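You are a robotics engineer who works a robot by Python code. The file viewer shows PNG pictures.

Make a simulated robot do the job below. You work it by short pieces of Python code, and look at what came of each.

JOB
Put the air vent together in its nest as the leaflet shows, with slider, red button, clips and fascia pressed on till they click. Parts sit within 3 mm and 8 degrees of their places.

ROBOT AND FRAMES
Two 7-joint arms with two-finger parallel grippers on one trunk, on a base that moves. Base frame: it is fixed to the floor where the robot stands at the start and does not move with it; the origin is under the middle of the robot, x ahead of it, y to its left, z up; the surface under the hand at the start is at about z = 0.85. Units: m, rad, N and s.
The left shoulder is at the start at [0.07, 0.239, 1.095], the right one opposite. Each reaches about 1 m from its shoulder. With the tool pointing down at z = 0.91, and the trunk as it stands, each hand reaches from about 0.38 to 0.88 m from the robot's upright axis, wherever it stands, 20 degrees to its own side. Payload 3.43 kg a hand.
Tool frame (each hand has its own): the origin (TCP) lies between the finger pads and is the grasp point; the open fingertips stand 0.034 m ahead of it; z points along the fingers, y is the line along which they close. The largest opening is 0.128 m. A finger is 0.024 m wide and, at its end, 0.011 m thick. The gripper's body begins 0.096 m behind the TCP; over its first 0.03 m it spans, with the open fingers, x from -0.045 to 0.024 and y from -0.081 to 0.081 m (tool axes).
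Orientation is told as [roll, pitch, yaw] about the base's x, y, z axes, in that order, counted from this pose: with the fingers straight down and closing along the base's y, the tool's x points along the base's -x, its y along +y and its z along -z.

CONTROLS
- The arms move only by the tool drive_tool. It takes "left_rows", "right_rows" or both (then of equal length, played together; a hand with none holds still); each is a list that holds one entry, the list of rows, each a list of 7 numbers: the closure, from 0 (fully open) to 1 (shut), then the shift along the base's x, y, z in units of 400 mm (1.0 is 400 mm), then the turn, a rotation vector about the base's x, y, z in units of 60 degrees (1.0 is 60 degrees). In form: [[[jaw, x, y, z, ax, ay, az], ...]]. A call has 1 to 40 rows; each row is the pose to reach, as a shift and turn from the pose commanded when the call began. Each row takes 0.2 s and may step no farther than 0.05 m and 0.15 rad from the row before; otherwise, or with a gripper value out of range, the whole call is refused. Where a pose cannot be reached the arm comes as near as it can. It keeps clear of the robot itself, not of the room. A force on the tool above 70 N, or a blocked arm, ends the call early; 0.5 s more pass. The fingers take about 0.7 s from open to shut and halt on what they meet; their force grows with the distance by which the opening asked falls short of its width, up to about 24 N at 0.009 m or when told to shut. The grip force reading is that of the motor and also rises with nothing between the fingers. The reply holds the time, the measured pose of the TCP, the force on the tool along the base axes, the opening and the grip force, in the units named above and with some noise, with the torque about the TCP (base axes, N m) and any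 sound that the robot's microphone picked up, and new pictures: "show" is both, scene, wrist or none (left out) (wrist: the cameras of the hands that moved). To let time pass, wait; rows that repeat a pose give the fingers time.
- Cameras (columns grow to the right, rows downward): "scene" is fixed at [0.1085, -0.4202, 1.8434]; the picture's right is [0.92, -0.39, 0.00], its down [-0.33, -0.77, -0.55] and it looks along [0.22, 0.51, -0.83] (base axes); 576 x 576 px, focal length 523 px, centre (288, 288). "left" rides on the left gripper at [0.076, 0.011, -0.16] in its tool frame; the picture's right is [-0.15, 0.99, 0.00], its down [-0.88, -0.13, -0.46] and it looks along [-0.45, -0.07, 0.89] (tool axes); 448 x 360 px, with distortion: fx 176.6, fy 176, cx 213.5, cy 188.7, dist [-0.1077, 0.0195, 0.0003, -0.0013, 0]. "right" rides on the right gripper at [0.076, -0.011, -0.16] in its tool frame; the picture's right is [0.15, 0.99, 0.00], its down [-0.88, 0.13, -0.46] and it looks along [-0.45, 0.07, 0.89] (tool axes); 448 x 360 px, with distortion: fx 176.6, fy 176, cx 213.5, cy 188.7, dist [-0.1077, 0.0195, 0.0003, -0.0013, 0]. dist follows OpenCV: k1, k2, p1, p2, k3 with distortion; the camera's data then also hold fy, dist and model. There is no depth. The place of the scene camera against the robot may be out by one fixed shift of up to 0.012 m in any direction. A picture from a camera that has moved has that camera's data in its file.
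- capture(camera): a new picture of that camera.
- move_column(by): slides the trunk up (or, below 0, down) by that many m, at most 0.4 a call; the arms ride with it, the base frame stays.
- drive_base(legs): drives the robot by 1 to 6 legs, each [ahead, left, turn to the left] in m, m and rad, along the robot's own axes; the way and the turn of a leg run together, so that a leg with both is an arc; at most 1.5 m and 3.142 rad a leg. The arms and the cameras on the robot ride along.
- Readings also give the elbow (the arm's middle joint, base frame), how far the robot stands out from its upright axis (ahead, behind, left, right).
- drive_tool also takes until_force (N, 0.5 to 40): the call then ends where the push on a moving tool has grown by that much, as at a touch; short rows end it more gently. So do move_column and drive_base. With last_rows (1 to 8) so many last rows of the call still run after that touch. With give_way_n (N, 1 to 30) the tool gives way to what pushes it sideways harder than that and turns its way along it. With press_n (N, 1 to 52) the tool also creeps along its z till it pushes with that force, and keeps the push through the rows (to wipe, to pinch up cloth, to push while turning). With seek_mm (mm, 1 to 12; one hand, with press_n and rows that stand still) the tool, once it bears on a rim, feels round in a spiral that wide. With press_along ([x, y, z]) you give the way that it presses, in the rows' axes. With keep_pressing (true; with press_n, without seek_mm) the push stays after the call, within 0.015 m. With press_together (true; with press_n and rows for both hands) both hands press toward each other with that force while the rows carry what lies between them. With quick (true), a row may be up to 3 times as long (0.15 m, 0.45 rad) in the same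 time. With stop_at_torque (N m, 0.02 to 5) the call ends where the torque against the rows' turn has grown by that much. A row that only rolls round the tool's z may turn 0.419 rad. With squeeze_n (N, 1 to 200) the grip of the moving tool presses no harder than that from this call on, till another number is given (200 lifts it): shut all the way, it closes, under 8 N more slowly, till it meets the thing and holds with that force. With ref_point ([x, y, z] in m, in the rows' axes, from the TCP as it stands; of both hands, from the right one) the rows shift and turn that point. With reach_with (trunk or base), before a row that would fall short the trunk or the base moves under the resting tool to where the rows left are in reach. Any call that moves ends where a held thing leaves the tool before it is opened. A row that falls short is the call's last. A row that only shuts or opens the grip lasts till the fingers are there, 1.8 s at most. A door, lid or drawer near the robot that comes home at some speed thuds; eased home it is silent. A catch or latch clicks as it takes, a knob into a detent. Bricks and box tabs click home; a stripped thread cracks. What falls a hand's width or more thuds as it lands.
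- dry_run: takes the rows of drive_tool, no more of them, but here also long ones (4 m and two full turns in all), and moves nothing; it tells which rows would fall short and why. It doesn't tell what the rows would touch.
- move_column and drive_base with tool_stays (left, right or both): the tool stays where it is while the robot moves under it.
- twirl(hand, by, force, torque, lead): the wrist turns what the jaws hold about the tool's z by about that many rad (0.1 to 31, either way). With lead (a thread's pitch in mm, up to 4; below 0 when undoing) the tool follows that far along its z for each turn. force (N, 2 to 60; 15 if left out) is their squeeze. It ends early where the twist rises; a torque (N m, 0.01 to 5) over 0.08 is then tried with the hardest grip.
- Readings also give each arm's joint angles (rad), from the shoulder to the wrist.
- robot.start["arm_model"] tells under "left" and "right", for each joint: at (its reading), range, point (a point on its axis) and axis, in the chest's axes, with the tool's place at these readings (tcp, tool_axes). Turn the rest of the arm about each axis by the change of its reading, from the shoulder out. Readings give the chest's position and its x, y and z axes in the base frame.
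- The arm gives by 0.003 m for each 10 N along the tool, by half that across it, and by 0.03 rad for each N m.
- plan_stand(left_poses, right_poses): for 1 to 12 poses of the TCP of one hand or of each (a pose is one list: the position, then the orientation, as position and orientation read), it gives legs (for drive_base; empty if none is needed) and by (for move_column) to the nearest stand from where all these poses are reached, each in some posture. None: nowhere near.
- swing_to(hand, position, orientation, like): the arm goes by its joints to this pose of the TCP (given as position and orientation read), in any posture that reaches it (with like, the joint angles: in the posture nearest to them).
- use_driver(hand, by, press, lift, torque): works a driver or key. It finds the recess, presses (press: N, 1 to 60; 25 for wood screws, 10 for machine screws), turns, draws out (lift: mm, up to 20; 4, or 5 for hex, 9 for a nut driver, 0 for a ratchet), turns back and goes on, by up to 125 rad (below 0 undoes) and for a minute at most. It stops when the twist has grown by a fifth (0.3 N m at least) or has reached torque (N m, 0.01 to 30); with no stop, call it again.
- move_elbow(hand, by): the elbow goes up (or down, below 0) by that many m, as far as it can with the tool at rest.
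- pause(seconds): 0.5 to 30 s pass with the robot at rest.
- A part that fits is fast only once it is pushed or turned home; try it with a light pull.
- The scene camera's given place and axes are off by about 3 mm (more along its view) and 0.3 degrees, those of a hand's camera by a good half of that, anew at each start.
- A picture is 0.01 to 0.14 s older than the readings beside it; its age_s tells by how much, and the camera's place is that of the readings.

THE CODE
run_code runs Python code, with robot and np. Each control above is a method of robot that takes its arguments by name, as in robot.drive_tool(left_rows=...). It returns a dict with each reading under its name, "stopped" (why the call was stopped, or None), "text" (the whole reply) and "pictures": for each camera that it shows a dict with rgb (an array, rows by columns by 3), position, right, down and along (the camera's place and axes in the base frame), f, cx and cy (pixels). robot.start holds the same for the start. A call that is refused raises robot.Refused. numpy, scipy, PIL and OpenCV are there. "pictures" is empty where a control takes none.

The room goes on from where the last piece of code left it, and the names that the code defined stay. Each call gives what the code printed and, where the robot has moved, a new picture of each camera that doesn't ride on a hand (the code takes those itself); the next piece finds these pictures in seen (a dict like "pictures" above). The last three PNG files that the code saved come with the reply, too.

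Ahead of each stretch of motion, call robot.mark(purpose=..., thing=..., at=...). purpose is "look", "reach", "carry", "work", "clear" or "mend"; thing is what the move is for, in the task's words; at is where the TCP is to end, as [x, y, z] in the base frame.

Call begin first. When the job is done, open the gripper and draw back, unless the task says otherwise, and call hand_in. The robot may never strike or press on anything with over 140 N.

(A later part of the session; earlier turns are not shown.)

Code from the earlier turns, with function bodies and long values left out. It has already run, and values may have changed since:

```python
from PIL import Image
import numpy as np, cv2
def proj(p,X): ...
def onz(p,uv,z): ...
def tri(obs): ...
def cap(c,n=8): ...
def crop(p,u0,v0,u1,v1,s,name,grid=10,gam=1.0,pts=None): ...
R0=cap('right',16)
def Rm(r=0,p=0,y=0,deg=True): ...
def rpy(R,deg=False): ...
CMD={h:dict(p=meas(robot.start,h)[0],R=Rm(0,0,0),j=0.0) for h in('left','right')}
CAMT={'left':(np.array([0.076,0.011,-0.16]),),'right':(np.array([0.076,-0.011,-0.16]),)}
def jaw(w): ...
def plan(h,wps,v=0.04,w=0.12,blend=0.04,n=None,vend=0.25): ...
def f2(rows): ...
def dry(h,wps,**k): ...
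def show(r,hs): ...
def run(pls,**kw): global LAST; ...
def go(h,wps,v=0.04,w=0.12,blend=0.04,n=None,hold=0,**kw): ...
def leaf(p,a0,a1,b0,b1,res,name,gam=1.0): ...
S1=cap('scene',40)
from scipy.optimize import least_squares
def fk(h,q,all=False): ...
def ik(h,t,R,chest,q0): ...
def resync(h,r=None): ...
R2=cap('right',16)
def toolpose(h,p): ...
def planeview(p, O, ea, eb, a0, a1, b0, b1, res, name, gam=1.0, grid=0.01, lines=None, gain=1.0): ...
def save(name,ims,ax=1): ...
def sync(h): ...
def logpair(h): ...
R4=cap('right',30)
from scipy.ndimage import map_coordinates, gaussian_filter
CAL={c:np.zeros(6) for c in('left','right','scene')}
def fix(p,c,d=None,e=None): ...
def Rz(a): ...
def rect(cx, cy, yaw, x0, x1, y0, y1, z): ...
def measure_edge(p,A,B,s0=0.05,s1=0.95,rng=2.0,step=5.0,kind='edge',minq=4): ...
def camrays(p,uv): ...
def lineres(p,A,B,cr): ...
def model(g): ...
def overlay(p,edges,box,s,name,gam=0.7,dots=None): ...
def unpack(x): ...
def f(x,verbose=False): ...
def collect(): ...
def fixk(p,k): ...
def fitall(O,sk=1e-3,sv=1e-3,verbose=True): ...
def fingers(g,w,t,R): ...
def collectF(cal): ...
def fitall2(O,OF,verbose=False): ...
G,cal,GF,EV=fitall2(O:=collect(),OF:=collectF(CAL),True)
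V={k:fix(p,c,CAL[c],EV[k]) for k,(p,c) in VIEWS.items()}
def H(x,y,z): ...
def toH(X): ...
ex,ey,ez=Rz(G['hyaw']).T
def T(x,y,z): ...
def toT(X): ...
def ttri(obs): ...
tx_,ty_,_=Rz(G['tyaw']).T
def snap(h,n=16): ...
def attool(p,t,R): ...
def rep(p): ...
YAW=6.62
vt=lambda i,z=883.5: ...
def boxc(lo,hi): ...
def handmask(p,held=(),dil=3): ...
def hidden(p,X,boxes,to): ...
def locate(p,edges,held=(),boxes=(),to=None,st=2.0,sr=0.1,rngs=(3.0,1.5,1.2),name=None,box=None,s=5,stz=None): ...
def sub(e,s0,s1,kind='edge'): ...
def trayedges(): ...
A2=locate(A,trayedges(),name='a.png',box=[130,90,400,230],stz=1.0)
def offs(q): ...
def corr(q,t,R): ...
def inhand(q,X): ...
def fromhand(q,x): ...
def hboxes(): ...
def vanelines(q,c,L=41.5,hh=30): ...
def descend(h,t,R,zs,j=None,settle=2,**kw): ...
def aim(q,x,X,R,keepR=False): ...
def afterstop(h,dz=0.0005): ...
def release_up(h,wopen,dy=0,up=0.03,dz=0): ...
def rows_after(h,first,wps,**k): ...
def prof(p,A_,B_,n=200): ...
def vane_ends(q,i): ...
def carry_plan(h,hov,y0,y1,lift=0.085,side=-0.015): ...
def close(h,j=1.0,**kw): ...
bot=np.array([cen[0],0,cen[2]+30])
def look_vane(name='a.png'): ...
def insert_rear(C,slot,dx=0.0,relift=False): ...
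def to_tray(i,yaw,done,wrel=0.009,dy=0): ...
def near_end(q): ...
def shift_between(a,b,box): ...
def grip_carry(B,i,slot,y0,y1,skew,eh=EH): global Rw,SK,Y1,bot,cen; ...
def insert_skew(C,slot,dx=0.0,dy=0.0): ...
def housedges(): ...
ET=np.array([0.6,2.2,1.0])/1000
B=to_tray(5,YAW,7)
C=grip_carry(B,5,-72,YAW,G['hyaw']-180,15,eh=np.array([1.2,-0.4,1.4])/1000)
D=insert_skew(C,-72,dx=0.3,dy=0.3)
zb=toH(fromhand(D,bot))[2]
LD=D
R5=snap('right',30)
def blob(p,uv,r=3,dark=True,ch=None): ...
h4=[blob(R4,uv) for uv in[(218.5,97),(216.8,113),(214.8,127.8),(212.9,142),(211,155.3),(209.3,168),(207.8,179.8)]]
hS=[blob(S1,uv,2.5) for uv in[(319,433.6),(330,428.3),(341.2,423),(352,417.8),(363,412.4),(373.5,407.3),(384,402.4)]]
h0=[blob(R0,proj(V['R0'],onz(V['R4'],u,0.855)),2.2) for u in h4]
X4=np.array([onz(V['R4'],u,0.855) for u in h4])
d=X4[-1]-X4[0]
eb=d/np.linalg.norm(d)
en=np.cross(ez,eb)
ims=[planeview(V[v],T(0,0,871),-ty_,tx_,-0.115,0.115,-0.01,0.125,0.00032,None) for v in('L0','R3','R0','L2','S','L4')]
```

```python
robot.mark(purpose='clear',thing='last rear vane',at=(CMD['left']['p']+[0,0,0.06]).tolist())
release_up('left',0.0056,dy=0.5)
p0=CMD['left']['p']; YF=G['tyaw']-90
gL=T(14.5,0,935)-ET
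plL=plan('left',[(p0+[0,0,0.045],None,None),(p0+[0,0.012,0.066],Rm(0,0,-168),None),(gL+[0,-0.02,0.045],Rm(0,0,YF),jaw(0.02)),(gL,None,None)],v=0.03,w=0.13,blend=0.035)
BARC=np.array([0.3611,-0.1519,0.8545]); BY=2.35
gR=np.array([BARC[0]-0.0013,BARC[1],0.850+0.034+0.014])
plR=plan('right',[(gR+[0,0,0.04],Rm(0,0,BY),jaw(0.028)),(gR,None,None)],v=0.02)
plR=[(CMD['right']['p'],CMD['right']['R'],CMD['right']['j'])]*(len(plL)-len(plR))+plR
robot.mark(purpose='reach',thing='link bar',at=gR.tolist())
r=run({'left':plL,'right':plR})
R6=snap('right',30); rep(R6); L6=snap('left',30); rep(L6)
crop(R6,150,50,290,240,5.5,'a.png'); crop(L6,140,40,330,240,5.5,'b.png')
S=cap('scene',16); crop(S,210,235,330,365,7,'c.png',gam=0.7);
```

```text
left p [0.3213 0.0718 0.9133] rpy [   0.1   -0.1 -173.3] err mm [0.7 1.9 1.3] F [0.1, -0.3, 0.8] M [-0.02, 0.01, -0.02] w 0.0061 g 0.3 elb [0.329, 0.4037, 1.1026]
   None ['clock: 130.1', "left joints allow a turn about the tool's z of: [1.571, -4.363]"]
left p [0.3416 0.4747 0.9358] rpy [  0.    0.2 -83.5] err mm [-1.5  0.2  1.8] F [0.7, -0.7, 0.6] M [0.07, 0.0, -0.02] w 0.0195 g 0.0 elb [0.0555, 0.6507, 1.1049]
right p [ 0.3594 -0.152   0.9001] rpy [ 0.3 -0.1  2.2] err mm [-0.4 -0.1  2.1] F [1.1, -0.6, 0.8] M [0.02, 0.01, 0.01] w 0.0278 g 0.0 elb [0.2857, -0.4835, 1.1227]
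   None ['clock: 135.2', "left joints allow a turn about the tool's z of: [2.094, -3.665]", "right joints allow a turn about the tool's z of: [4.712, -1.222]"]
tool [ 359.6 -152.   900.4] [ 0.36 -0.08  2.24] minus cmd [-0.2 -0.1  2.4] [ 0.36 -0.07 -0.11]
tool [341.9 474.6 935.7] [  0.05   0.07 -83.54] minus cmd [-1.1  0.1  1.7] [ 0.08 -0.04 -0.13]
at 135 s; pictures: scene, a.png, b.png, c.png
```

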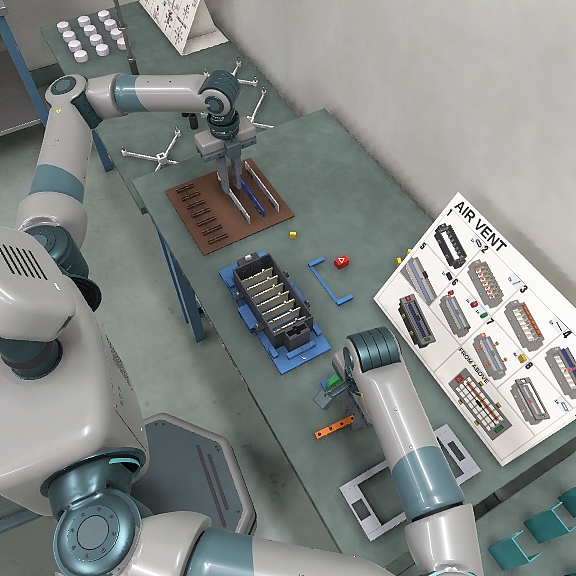

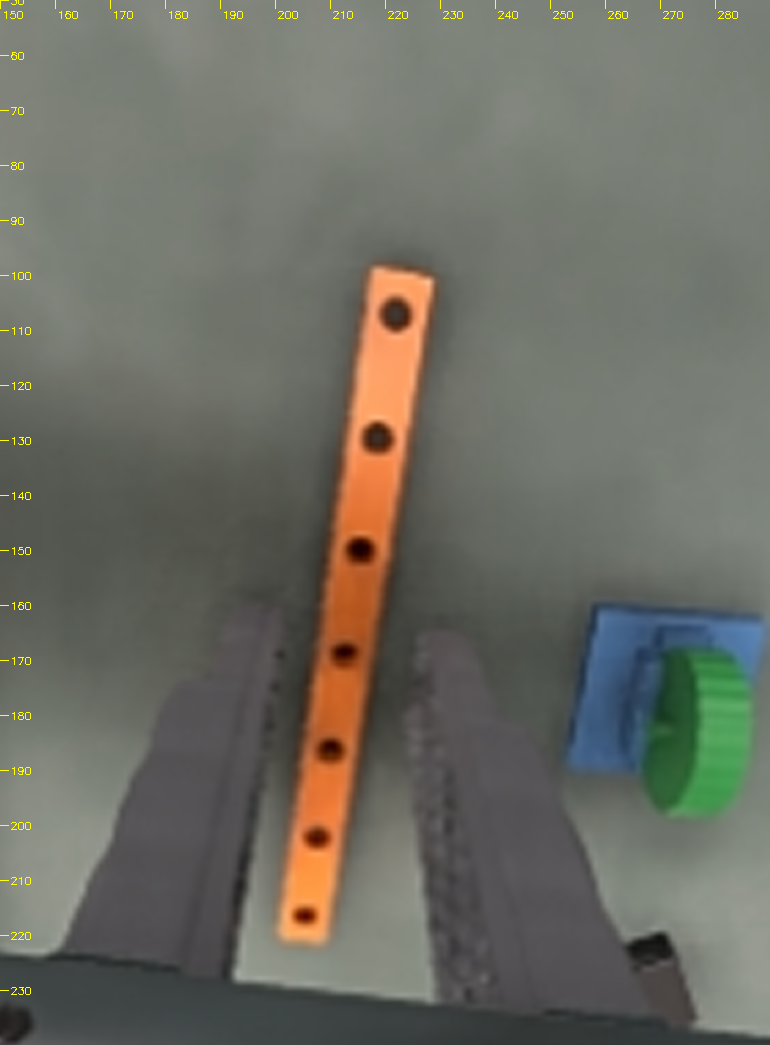

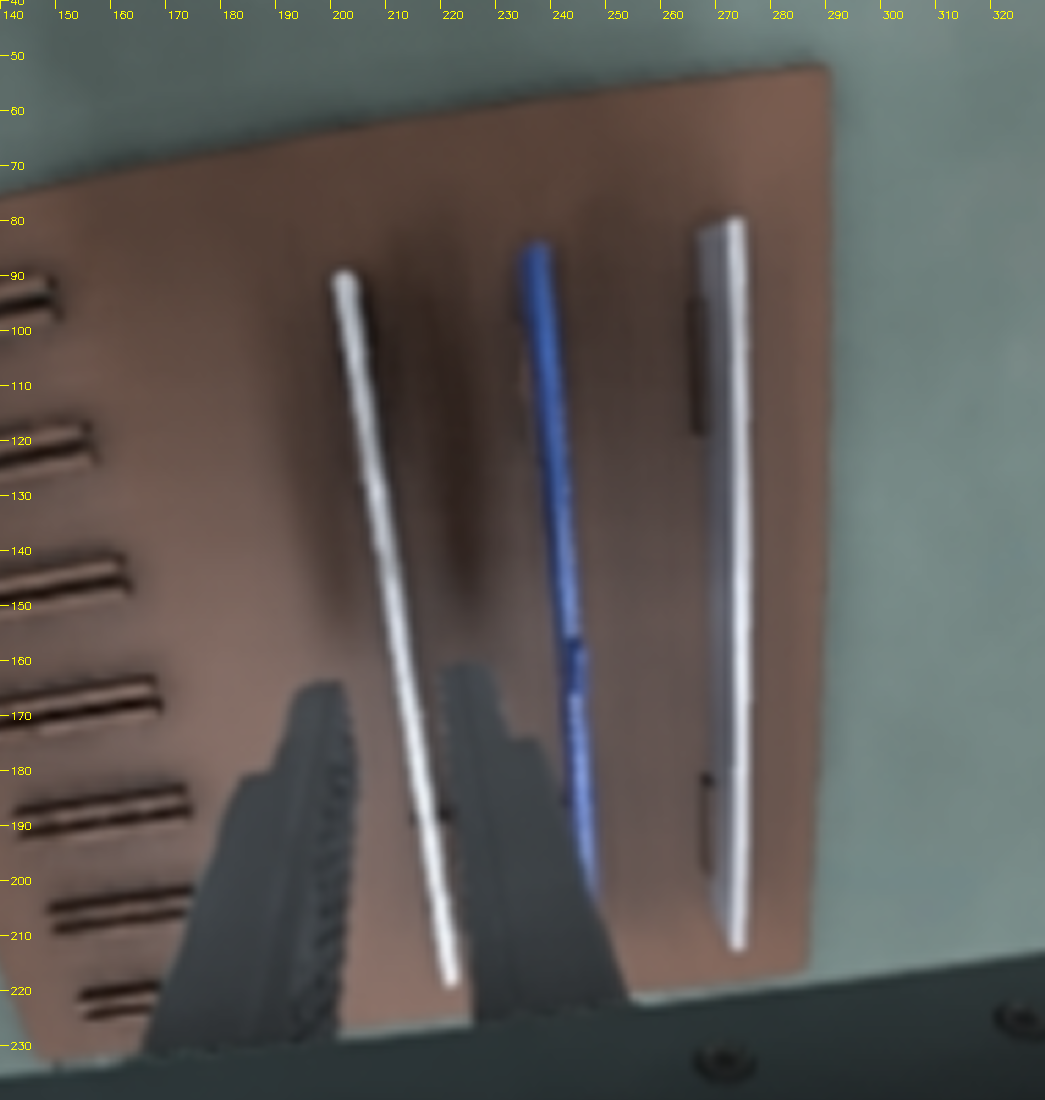

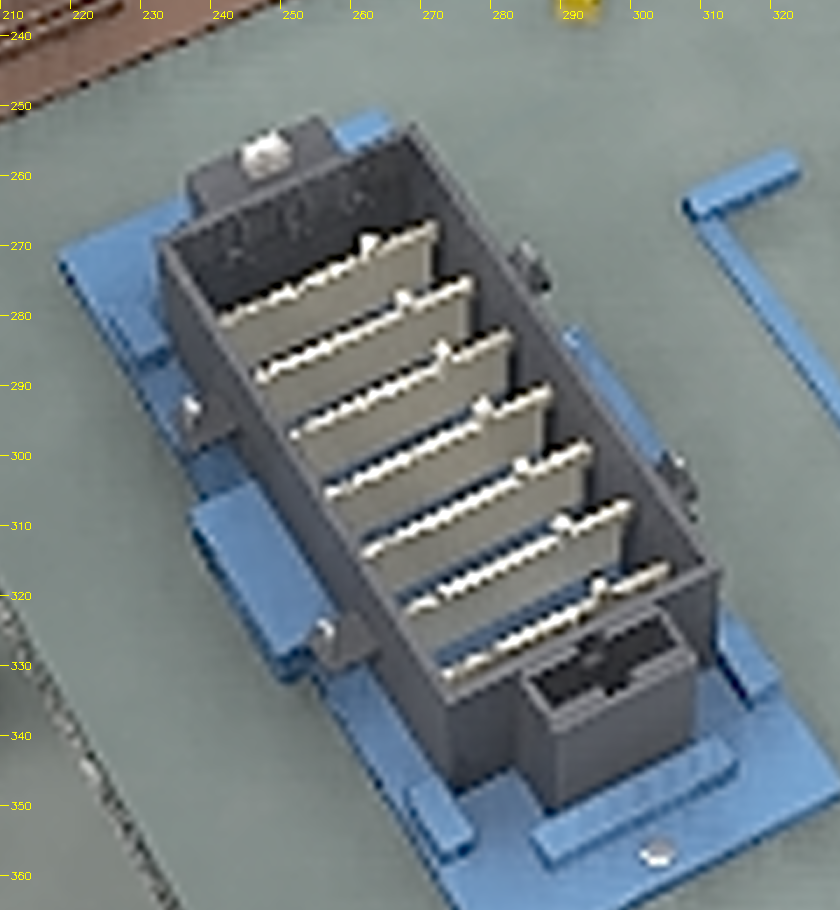

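```python
def barfit(q,guess):
    hs=[blob(q,uv,3.8-0.15*i) for i,uv in enumerate(guess)]
    def f(x):
        c=np.array(x[:3])/1000; e=Rz(x[3])[:,0]
        return np.concatenate([proj(q,c+e*0.024*(i-3))-h for i,h in enumerate(hs)])
    s=least_squares(f,[360,-152,854,2.3]); print('bar',s.x.round(2),'res',s.fun.round(1)); return s.x
xb=barfit(R6,[(222,107),(218.6,129.6),(215.4,150),(212.6,169),(210,186.4),(207.6,202.2),(205.4,216.5)])
print('bar in hand',inhand(R6,xb[:3]/1000))
t=CMD['right']['p']+np.r_[(xb[:2]/1000-R6['t'][:2]),0]; R=Rz(xb[3]-rpy(R6['R'],True)[2])@CMD['right']['R']
r=descend('right',t,R,np.array([893,889,886.5,885,884,883,882,881,880,879])/1000,until_force=3); afterstop('right',0.001)
R7=snap('right',20); rep(R7); crop(R7,150,50,290,240,5.5,'a.png');
```

```text
bar [ 359.92 -151.83  852.99    2.36] res [ 0.  -0.2 -0.  -0.1 -0.   0.1  0.   0.5 -0.1  0.2 -0.  -0.3  0.  -0.2]
bar in hand [-0.2954 -0.1659 47.3958]
right p [ 0.3608 -0.1514  0.8846] rpy [0.2 0.  2.7] err mm [0.6 0.4 5.6] F [0.4, -0.7, 0.1] M [0.01, -0.01, 0.0] w 0.0278 g 0.1 elb [0.2869, -0.4813, 1.1086]
   stopped in row 10 (right hand): the force on the tool changed by as much as was asked; the commanded pose now lies on the row's line, as far along as the tool got ['clock: 137.7', "right joints allow a turn about the tool's z of: [4.712, -1.222]", "stopped in row 10 (right hand): the force on the tool changed by as much as was asked; the commanded pose now lies on the row's line, as far along as the tool got"]
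tool [ 361.2 -151.   884.5] [ 0.17 -0.05  2.72] minus cmd [1.  0.7 0.9] [ 0.18 -0.04  0.24]
at 138 s; pictures: scene, a.png
```

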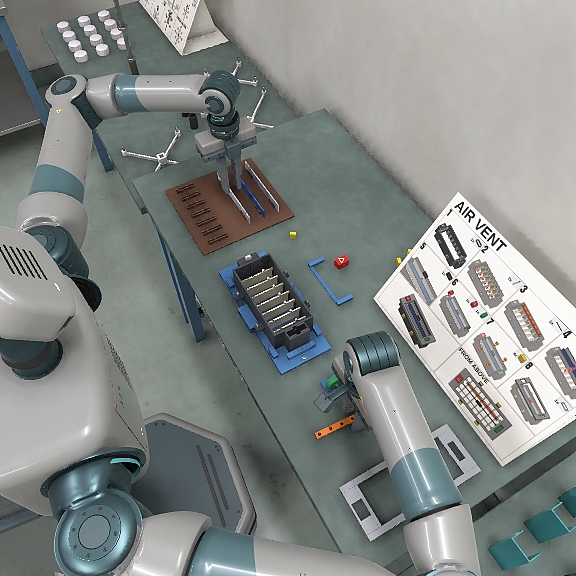

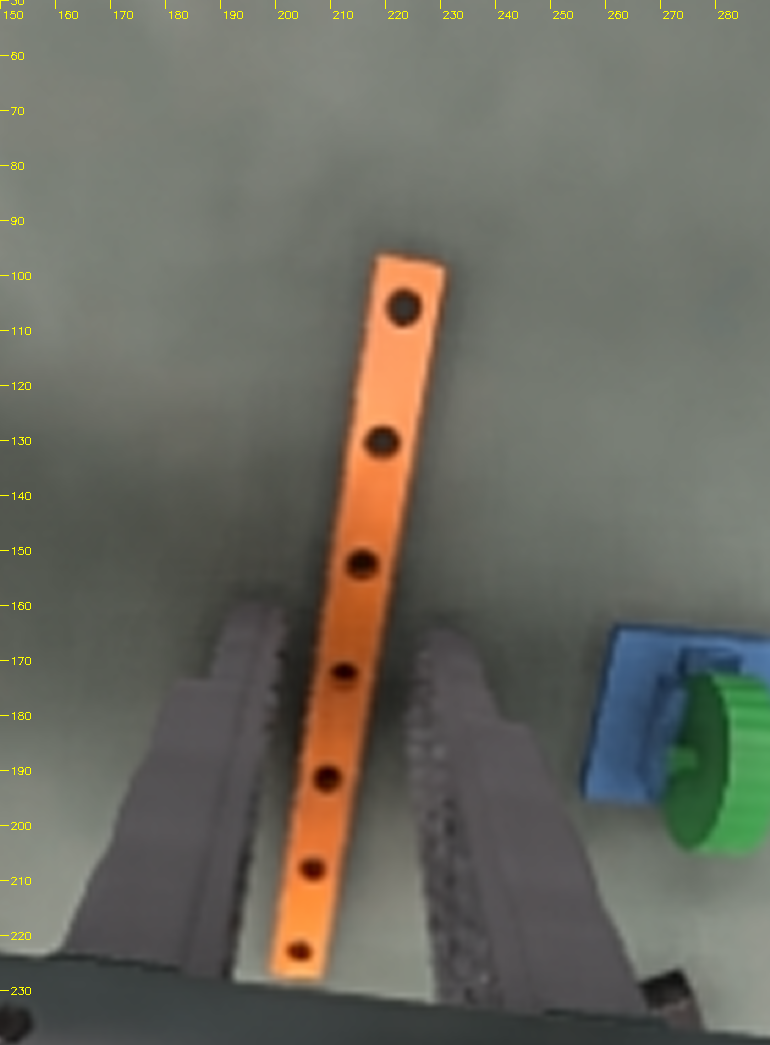

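```python
xb=barfit(R7,[(223.4,105.8),(219.4,130.2),(215.8,152.4),(212.6,172.4),(209.6,191.4),(207,208),(204.4,222.8)])
bh=inhand(R7,xb[:3]/1000); print('bar in hand',bh)
c=CMD['right']; p=c['p']+[0,0,0.0003]
run({'right':[(p,c['R'],1.0)]*2})
YB=G['hyaw']-90; Rw=Rm(0,0,YB); bb=np.array([bh[0],0,34.5])
hov=H(18,0,905)-Rw@bb/1000-np.array([1.5,0,1.5])/1000
robot.mark(purpose='carry',thing='link bar',at=H(18,0,926).tolist())
p0=CMD['right']['p']
wps=[(p0+[0,0,0.03],None,None),(p0+[0,0.015,0.095],Rm(0,0,-5),None),(hov+[0,-0.01,0.05],Rw,None),(hov+[0,0,0.028],None,None),(hov,None,None)]
dry('right',wps,v=0.028)
r=go('right',wps,v=0.028)
C=snap('right',24); HB=[((-82,-7,28),(82,7,35))]
C=locate(C,housedges(),HB,hboxes(),toH,stz=1.0); print(toH(C['t']))
pins=[H(18,24*i,899.5) for i in range(-3,4)]
overlay(C,[e[:2] for e in housedges()],np.array([130,50,290,240]),5.5,'a.png',dots=C['dots']); crop(C,190,85,250,175,12,'b.png',pts=pins,gam=0.8);
```

```text
bar [ 359.69 -151.5   854.38    2.29] res [-0.  -0.2 -0.  -0.1  0.1  0.1 -0.1  0.7  0.1 -0.1  0.  -0.2 -0.1 -0.3]
bar in hand [ 1.5212 -0.5146 30.1359]
right p [ 0.3607 -0.1513  0.8846] rpy [0.1 0.1 2.7] err mm [0.5 0.5 0.7] F [-0.1, -0.1, -0.6] M [0.02, 0.02, -0.01] w 0.0115 g 24.1 elb [0.2897, -0.4831, 1.1127]
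   None ['clock: 138.5', "right joints allow a turn about the tool's z of: [4.712, -1.222]"]
19 rows: every row is in reach
right p [0.3301 0.1418 0.9373] rpy [ -0.1  -0.1 -83.2] err mm [ 0.6  1.1 -0.7] F [0.0, -0.3, -0.7] M [-0.03, 0.0, 0.01] w 0.0115 g 23.7 elb [0.3466, -0.1978, 1.1997]
   None ['clock: 142.9', "right joints allow a turn about the tool's z of: [3.316, -2.967]"]
locate: shift [ 0.82 -0.01  0.12] turn [0.   0.01 0.06] sd [0.11 0.11 0.29] edge res [-0.2, 0.1, -0.1, 0.1, -0.1]
tool [331.2 141.3 937.6] [ -0.03  -0.09 -83.14] minus cmd [ 1.7  0.6 -0.4] [-0.09  0.02  0.22]
[ 18.2817  -0.9179 937.6319]
at 143 s; pictures: scene, a.png, b.png
```

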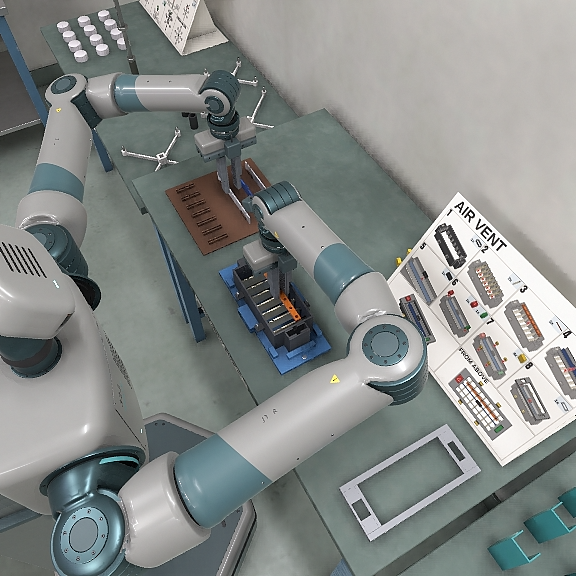

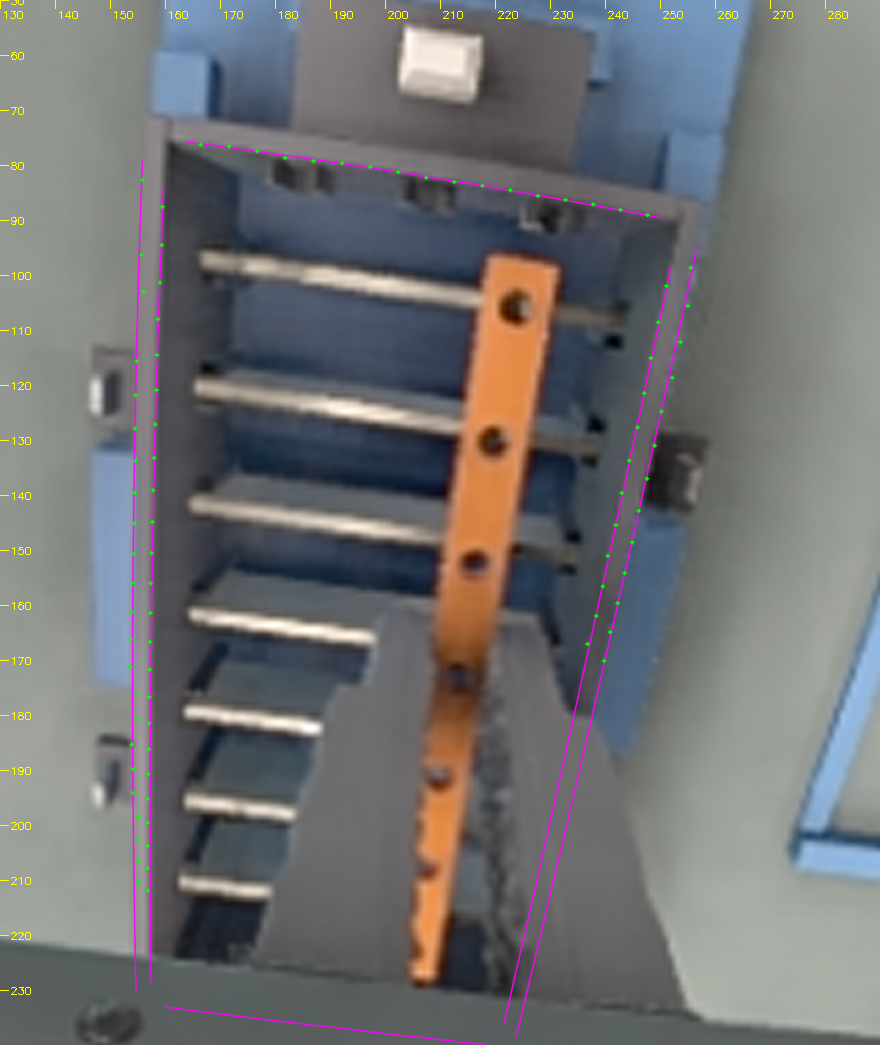

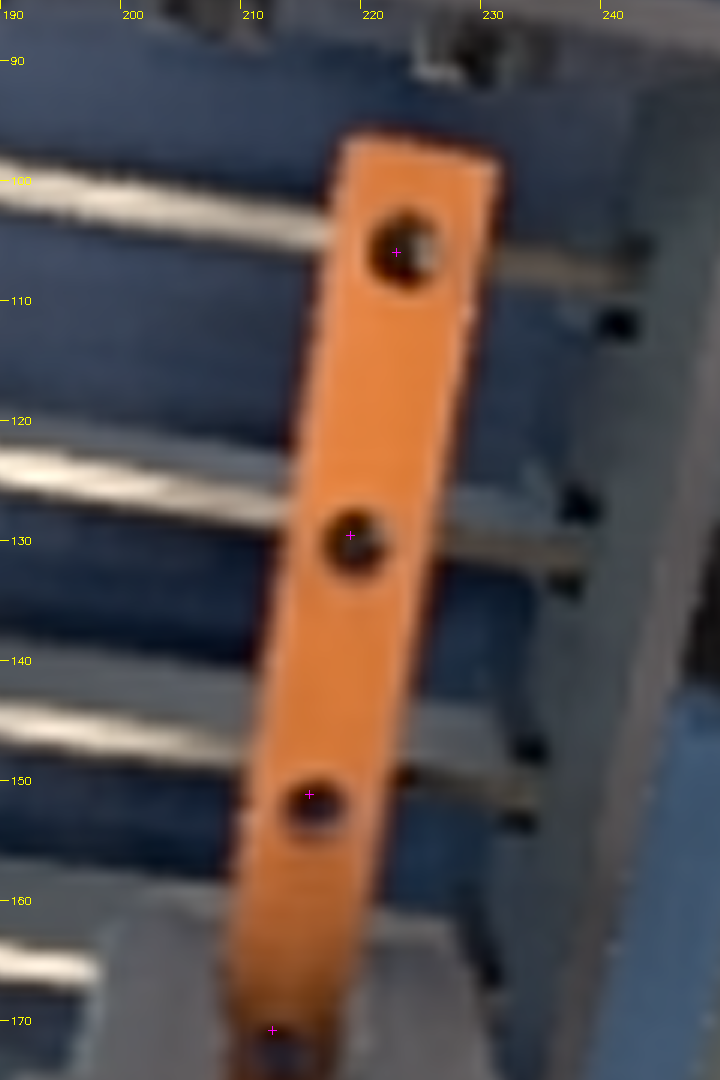

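```python
for i in range(-2,4):
    uv=proj(LD,H(18,24*i,899)); b=blob(LD,uv,3,dark=False); print(i,toH(onz(LD,b,0.8985)).round(1))
# vane tops in the present picture
for i in range(-3,4):
    uv=measure_edge(C,H(-38,24*i,891.5),H(-14,24*i,891.5),kind='ridge',rng=2); print(i,toH(onz(C,uv,0.8915))[:,1].round(1))
hs=[blob(C,uv,3.6) for uv in[(223.8,105.9),(219.6,130.2),(216.1,152.4)]]
print('holes',toH(onz(C,hs,C['t'][2]-0.0296)).round(1))
for sgn in(-1,1):
    uv=measure_edge(C,fromhand(C,[78,sgn*6,29.6]),fromhand(C,[15,sgn*6,29.6])); print(toH(onz(C,uv,C['t'][2]-0.0296))[:,0].round(1))
print('end',toH(onz(C,measure_edge(C,fromhand(C,[81.5,-5,29.6]),fromhand(C,[81.5,5,29.6])),C['t'][2]-0.0296)))
```

```text
-2 [ 18.9 -47.9 898.5]
-1 [ 17.8 -24.5 898.5]
0 [ 18.2  -0.3 898.5]
1 [ 17.8  23.9 898.5]
2 [ 17.2  47.1 898.5]
3 [ 18.3  71.9 898.5]
-3 [-71.2 -71.4 -71. ]
-2 [-47.1 -47.2 -47.1]
-1 [-23.2 -23.2 -23.2]
0 [0.2 0.2 0.3]
1 [24.6 24.7 24.6]
2 [48.4 48.3 48.2]
3 [72.4 72.5 72.2 72.4]
holes [[ 17.7  72.2 908. ]
 [ 17.9  48.4 908. ]
 [ 18.   25.3 908. ]]
[11.9 12.  12.  12.  12.2 12.  12.  12.  12.1 11.9 12. ]
[24.4 24.5 24.3 24.3 24.2 24.2 24.3 24.3 24.3 24.2 24.3]
end [ 17.9529  80.4279 908.0319]
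at 143 s; pictures: none, as the robot has not moved
```

```python
c=CMD['right']; t=c['p'].copy()
r=descend('right',t,c['R'],t[2]-np.array([2,3.5,5,6.5,8,9.5,11,12,13,14,15])/1000,until_force=4); afterstop('right',0.0)
D=snap('right',24); D=locate(D,housedges(),HB,hboxes(),toH,stz=1.0); print(toH(D['t']))
crop(D,130,50,290,240,5.5,'a.png');
```

```text
right p [0.3306 0.1421 0.9284] rpy [ -0.1  -0.1 -83.2] err mm [1.1 1.4 5.4] F [0.5, 0.2, 0.5] M [-0.02, -0.01, 0.01] w 0.0115 g 23.5 elb [0.3496, -0.1985, 1.1955]
   stopped in row 10 (right hand): the force on the tool changed by as much as was asked; the commanded pose now lies on the row's line, as far along as the tool got ['clock: 145.4', "right joints allow a turn about the tool's z of: [3.316, -2.967]", "stopped in row 10 (right hand): the force on the tool changed by as much as was asked; the commanded pose now lies on the row's line, as far along as the tool got"]
locate: shift [ 0.24 -1.1  -0.56] turn [ 0.   -0.    0.02] sd [0.09 0.1  0.27] edge res [-0.2, -0.1, 0.0, 0.1, 0.1]
tool [330.7 140.8 927.8] [  0.06  -0.1  -83.16] minus cmd [ 1.2  0.1 -0.6] [-0.09 -0.07  0.2 ]
[ 17.7329  -1.3448 927.7584]
at 145 s; pictures: scene, a.png
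```

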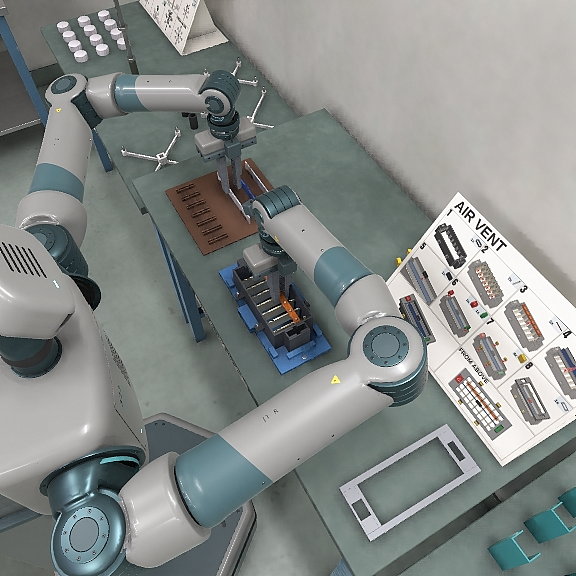

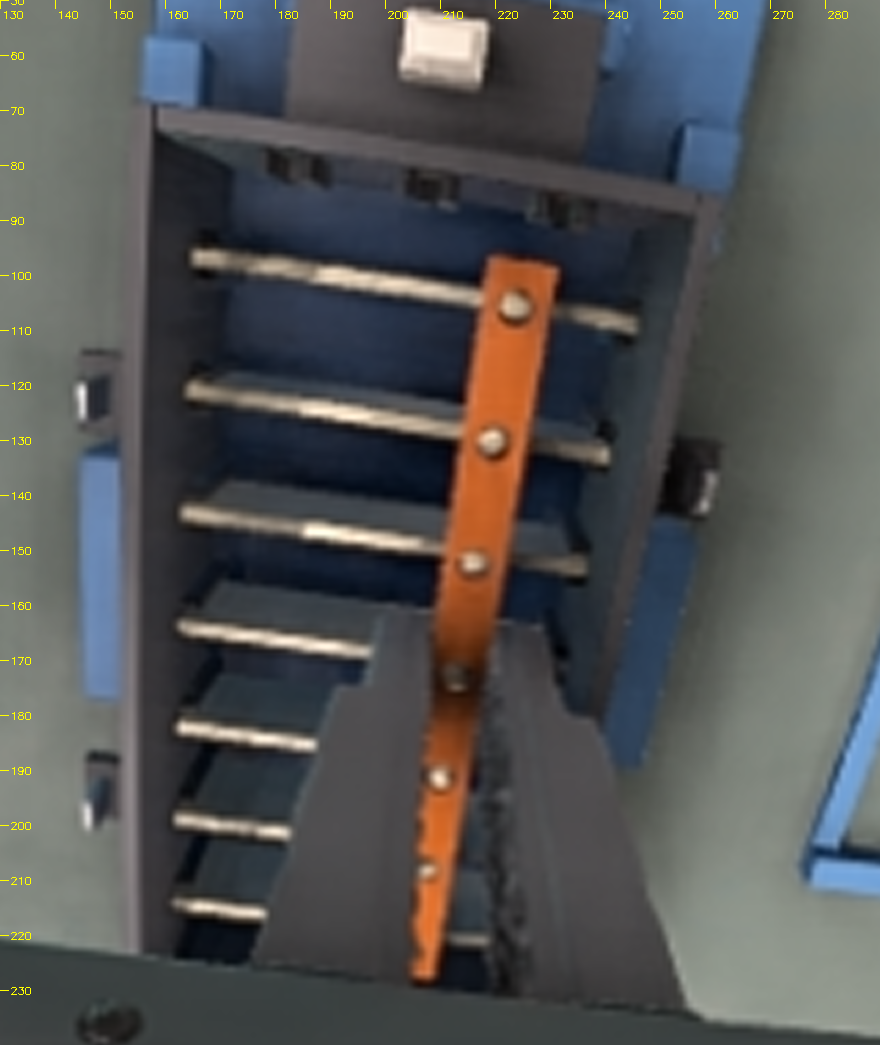

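```python
RB=D
V['R2']=fix(R2,'right',CAL['right']-np.r_[CAMT['right'][1]@np.array([1.3,0,0]),0,0,0]); V['S1']=fix(S1,'scene')
c0=np.array([0.4385,-0.049,0.861])
X_,Y_=np.eye(3)[:2]
ims=[planeview(q,c0,-Y_,X_,-0.025,0.025,-0.025,0.025,0.00011,None,gam=0.6,grid=0.005) for q in(V['R3'],V['R4'],V['R2'],V['S1'],V['R0'],R6)]
save('a.png',[np.concatenate(ims[i:i+3],1) for i in(0,3)],0)
# front vanes
ft=lambda i,z=876.5:(T(14.5+40*i,-89.3,z),T(14.5+40*i,89.3,z))
ims=[planeview(q,T(53,0,853),-ty_,ez,-0.1,0.1,-0.005,0.04,0.00015,None,gam=0.8,grid=0.005) for q in(V['L4'],A2,V['S'])]
save('b.png',ims,0)
```

```text
at 145 s; pictures: a.png, b.png
```

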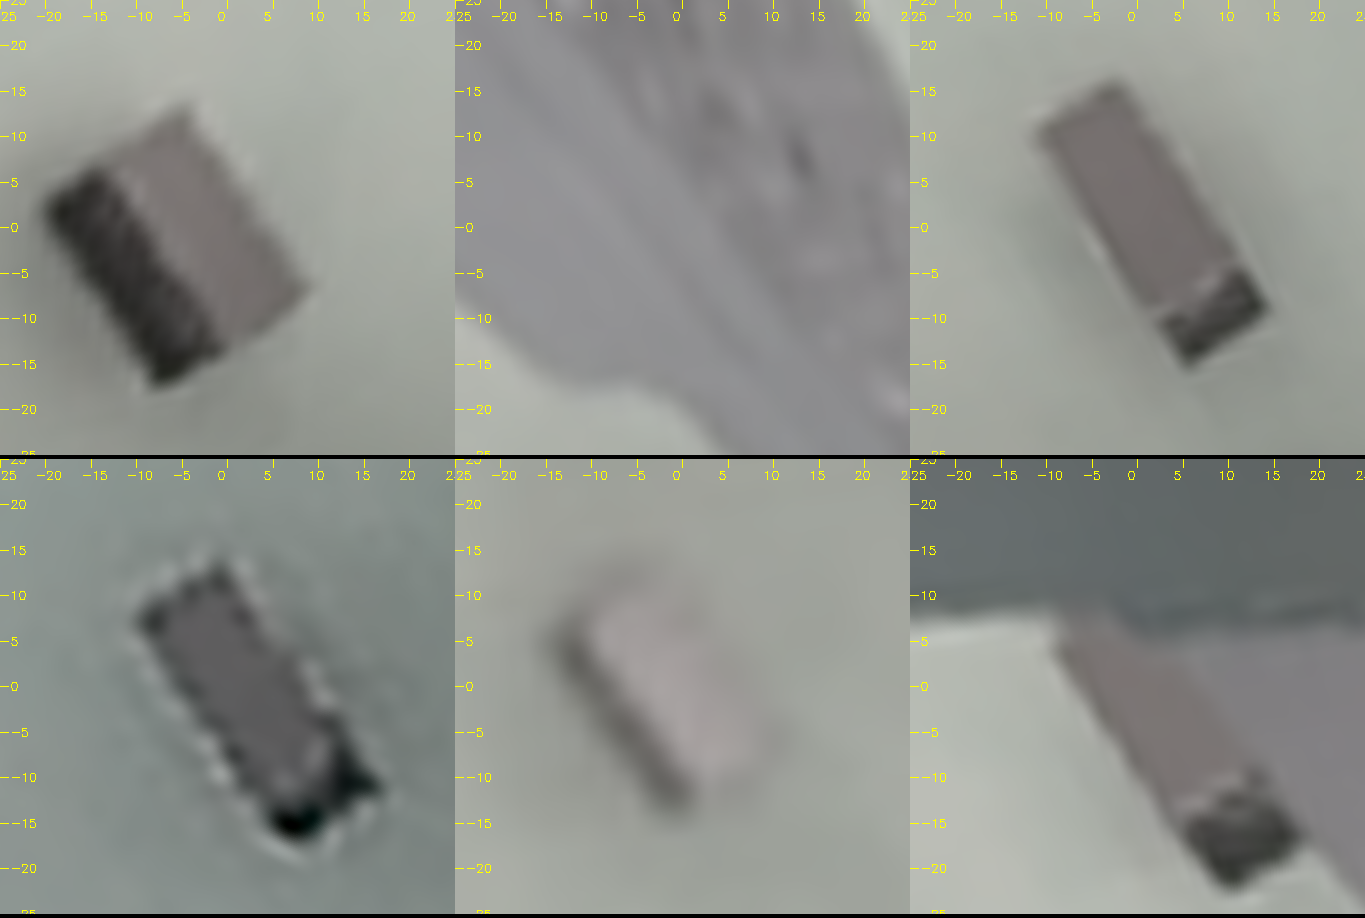

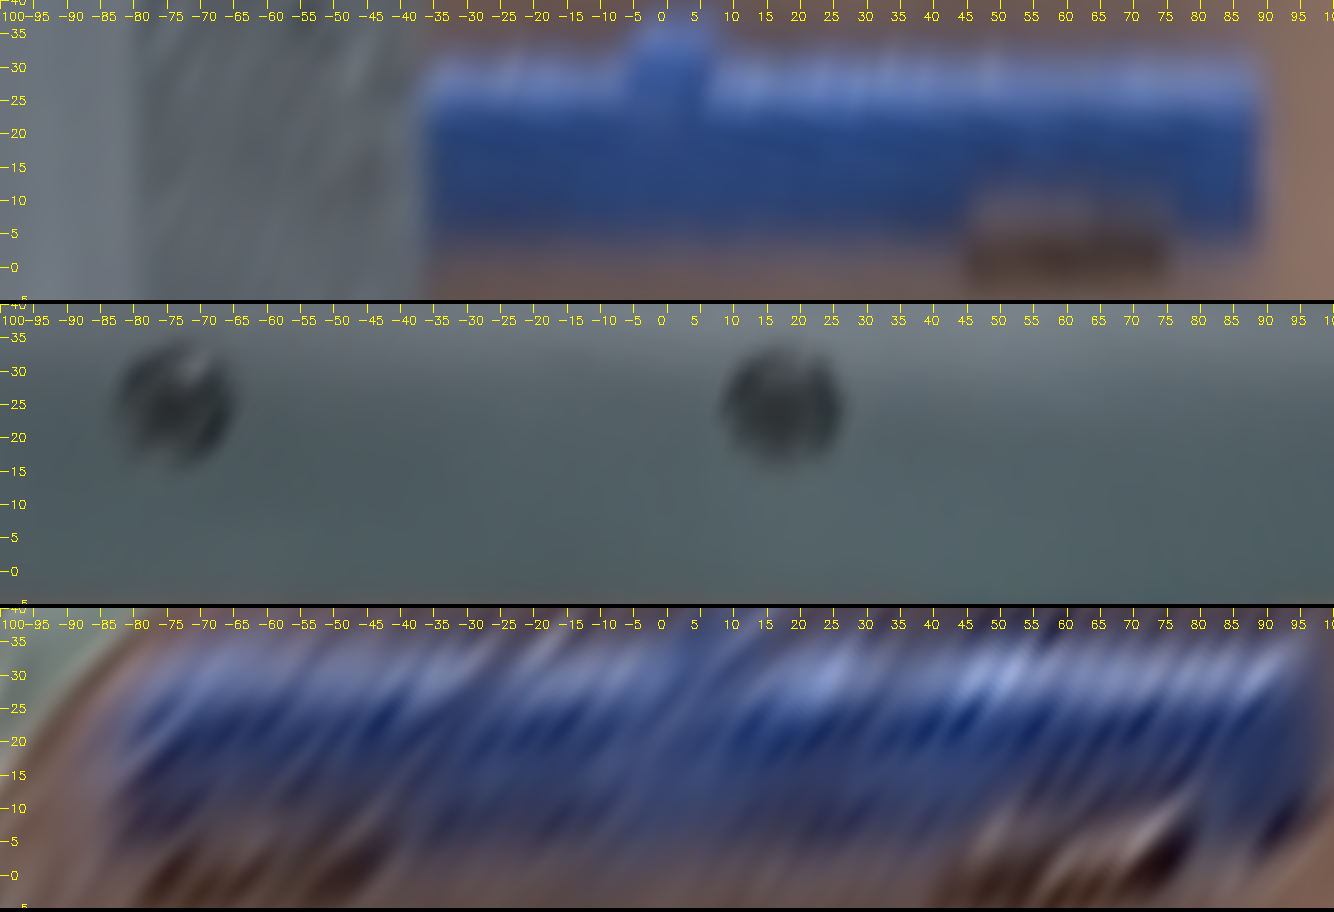

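```python
def trayonly():
    E=model(G); return [sub(E[k],.02,.98) for k in('trF','trR','trL')]
L6b=locate(L6,trayonly(),stz=1.0)
for i,(a,b,c,d) in enumerate([((202.3,89.3),(222,219.3),(441.2,185),(360.3,171.6)),((237.6,84),None,(426.3,203),(349.5,193.3)),((273.8,79.7),(274.2,212.5),(413.5,220.5),(338.5,212.6))]):
    X,e=tri([(L6b,a),(V['R3'],c)]); print(i,toT(X).round(1),e)
    if b: X,e=tri([(L6b,b),(V['R3'],d)]); print(i,toT(X).round(1),e)
def fends(q,x,z,ch=(1,1,1)):
    out=[]
    for ye,sg in((-89.3,1),(89.3,-1)):
        ys=np.linspace(ye-6,ye+6,200); pr=prof(q,T(x,ys[0],z),T(x,ys[-1],z))@np.array(ch)
        g=gaussian_filter(pr,8,order=1)*sg; out.append(round(float(ys[30+np.argmax(g[30:-30])]),2))
    return out
for z in(875,876.5):
    print(z,[ (toT(onz(L6b,measure_edge(L6b,*ft(i,z),kind='ridge',s0=0.55,rng=3),z/1000))[:,0].mean().round(2)) for i in range(3)],fends(L6b,14.5,z),fends(L6b,94.5,z))
```

```text
locate: shift [0.69 0.06 0.07] turn [-0.   -0.01  0.02] sd [0.47 0.31 0.98] edge res [-0.0, 0.0]
tool [342.6 474.6 935.8] [  0.05   0.07 -83.53] minus cmd [-0.4  0.1  1.8] [ 0.08 -0.04 -0.11]
0 [ 15.2  89.2 877.4] [array([-0.2, -0. ]), array([-0.1,  0.1])]
0 [ 14.9 -90.  876.7] [array([0.2, 0. ]), array([ 0.1, -0.2])]
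1 [ 54.5  89.2 876.7] [array([-0.3, -0. ]), array([-0.1,  0.2])]
2 [ 94.9  88.7 878.1] [array([0., 0.]), array([ 0., -0.])]
2 [ 95.6 -90.7 875.6] [array([0.2, 0. ]), array([ 0. , -0.1])]
875 [np.float64(14.97), np.float64(55.28), np.float64(95.67)] [-90.6, 89.15] [-91.08, 88.85]
876.5 [np.float64(15.04), np.float64(55.07), np.float64(95.19)] [-89.45, 89.03] [-90.23, 88.79]
at 145 s; pictures: none, as the robot has not moved
```

```python
robot.mark(purpose='clear',thing='link bar',at=(CMD['right']['p']+[0,0,0.05]).tolist())
release_up('right',0.017)
p0=CMD['right']['p']; YS=32.5-180; gS=np.array([0.4385,-0.0495,0.925])
plR=plan('right',[(p0+[0,0,0.04],None,None),(p0+[0.01,-0.02,0.062],Rm(0,0,-90),None),(gS+[0,0.01,0.05],Rm(0,0,YS),jaw(0.03)),(gS,None,None)],v=0.028,w=0.12,blend=0.035)
t,R=corr(L6b,T(15,-0.3,899),Rm(0,0,YF)); R=CMD['left']['R']
plL=plan('left',[(t,R,jaw(0.016))],v=0.012)
plL=[(CMD['left']['p'],CMD['left']['R'],CMD['left']['j'])]*(len(plR)-len(plL))+plL
robot.mark(purpose='reach',thing='first grey front vane',at=t.tolist())
r=run({'left':plL,'right':plR})
FT=[0,1,2]
def frontedges(): return trayonly()+[sub(ft2(i),.03,.97,'ridge') for i in FT]
ft2=lambda i,z=877:(T(15+40*i,-89.5,z),T(15+40*i,88.9,z))
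B=snap('left'); B=locate(B,frontedges(),stz=1.0,name='a.png',box=[130,40,340,245]); print(toT(B['t']),fends(B,15,877))
R8=snap('right',30); rep(R8); crop(R8,130,110,300,230,7,'b.png')
S=cap('scene',16); crop(S,210,235,330,365,7,'c.png',gam=0.7);
```

```text
right p [0.3311 0.141  0.9287] rpy [ -0.1  -0.1 -83.2] err mm [1.6 0.3 0.3] F [-1.0, -0.6, 0.6] M [0.0, 0.01, -0.01] w 0.0174 g 0.0 elb [0.3496, -0.1985, 1.1955]
   None ['clock: 146.2', "right joints allow a turn about the tool's z of: [3.316, -2.967]"]
left p [0.3443 0.4771 0.898 ] rpy [  0.    0.1 -83.5] err mm [-0.3  0.8  0.8] F [-0.8, -0.4, 0.7] M [0.02, 0.0, -0.02] w 0.0164 g 0.0 elb [0.0525, 0.6501, 1.0989]
right p [ 0.4397 -0.0482  0.9245] rpy [   0.2   -0.3 -147.6] err mm [ 1.2  1.3 -0.5] F [-0.7, 0.6, 0.3] M [0.0, -0.02, 0.0] w 0.0293 g 0.1 elb [0.3297, -0.3691, 1.2049]
   None ['clock: 149.9', "left joints allow a turn about the tool's z of: [2.094, -3.665]", "right joints allow a turn about the tool's z of: [2.618, -3.665]"]
locate: shift [0.4  0.4  1.03] turn [-0.03 -0.    0.04] sd [0.11 0.17 0.38] edge res [0.0, 0.0, 0.1, -0.1, -0.0]
tool [344.5 477.4 899.4] [  0.02  -0.06 -83.49] minus cmd [-0.1  1.1  2.2] [-0.06 -0.02 -0.08]
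[ 15.4467   0.5784 899.3573] [-89.21, 89.15]
tool [439.5 -49.  924.8] [   0.11   -0.27 -147.57] minus cmd [ 1.   0.5 -0.2] [-0.24  0.17 -0.07]
at 150 s; pictures: scene, a.png, b.png, c.png
```

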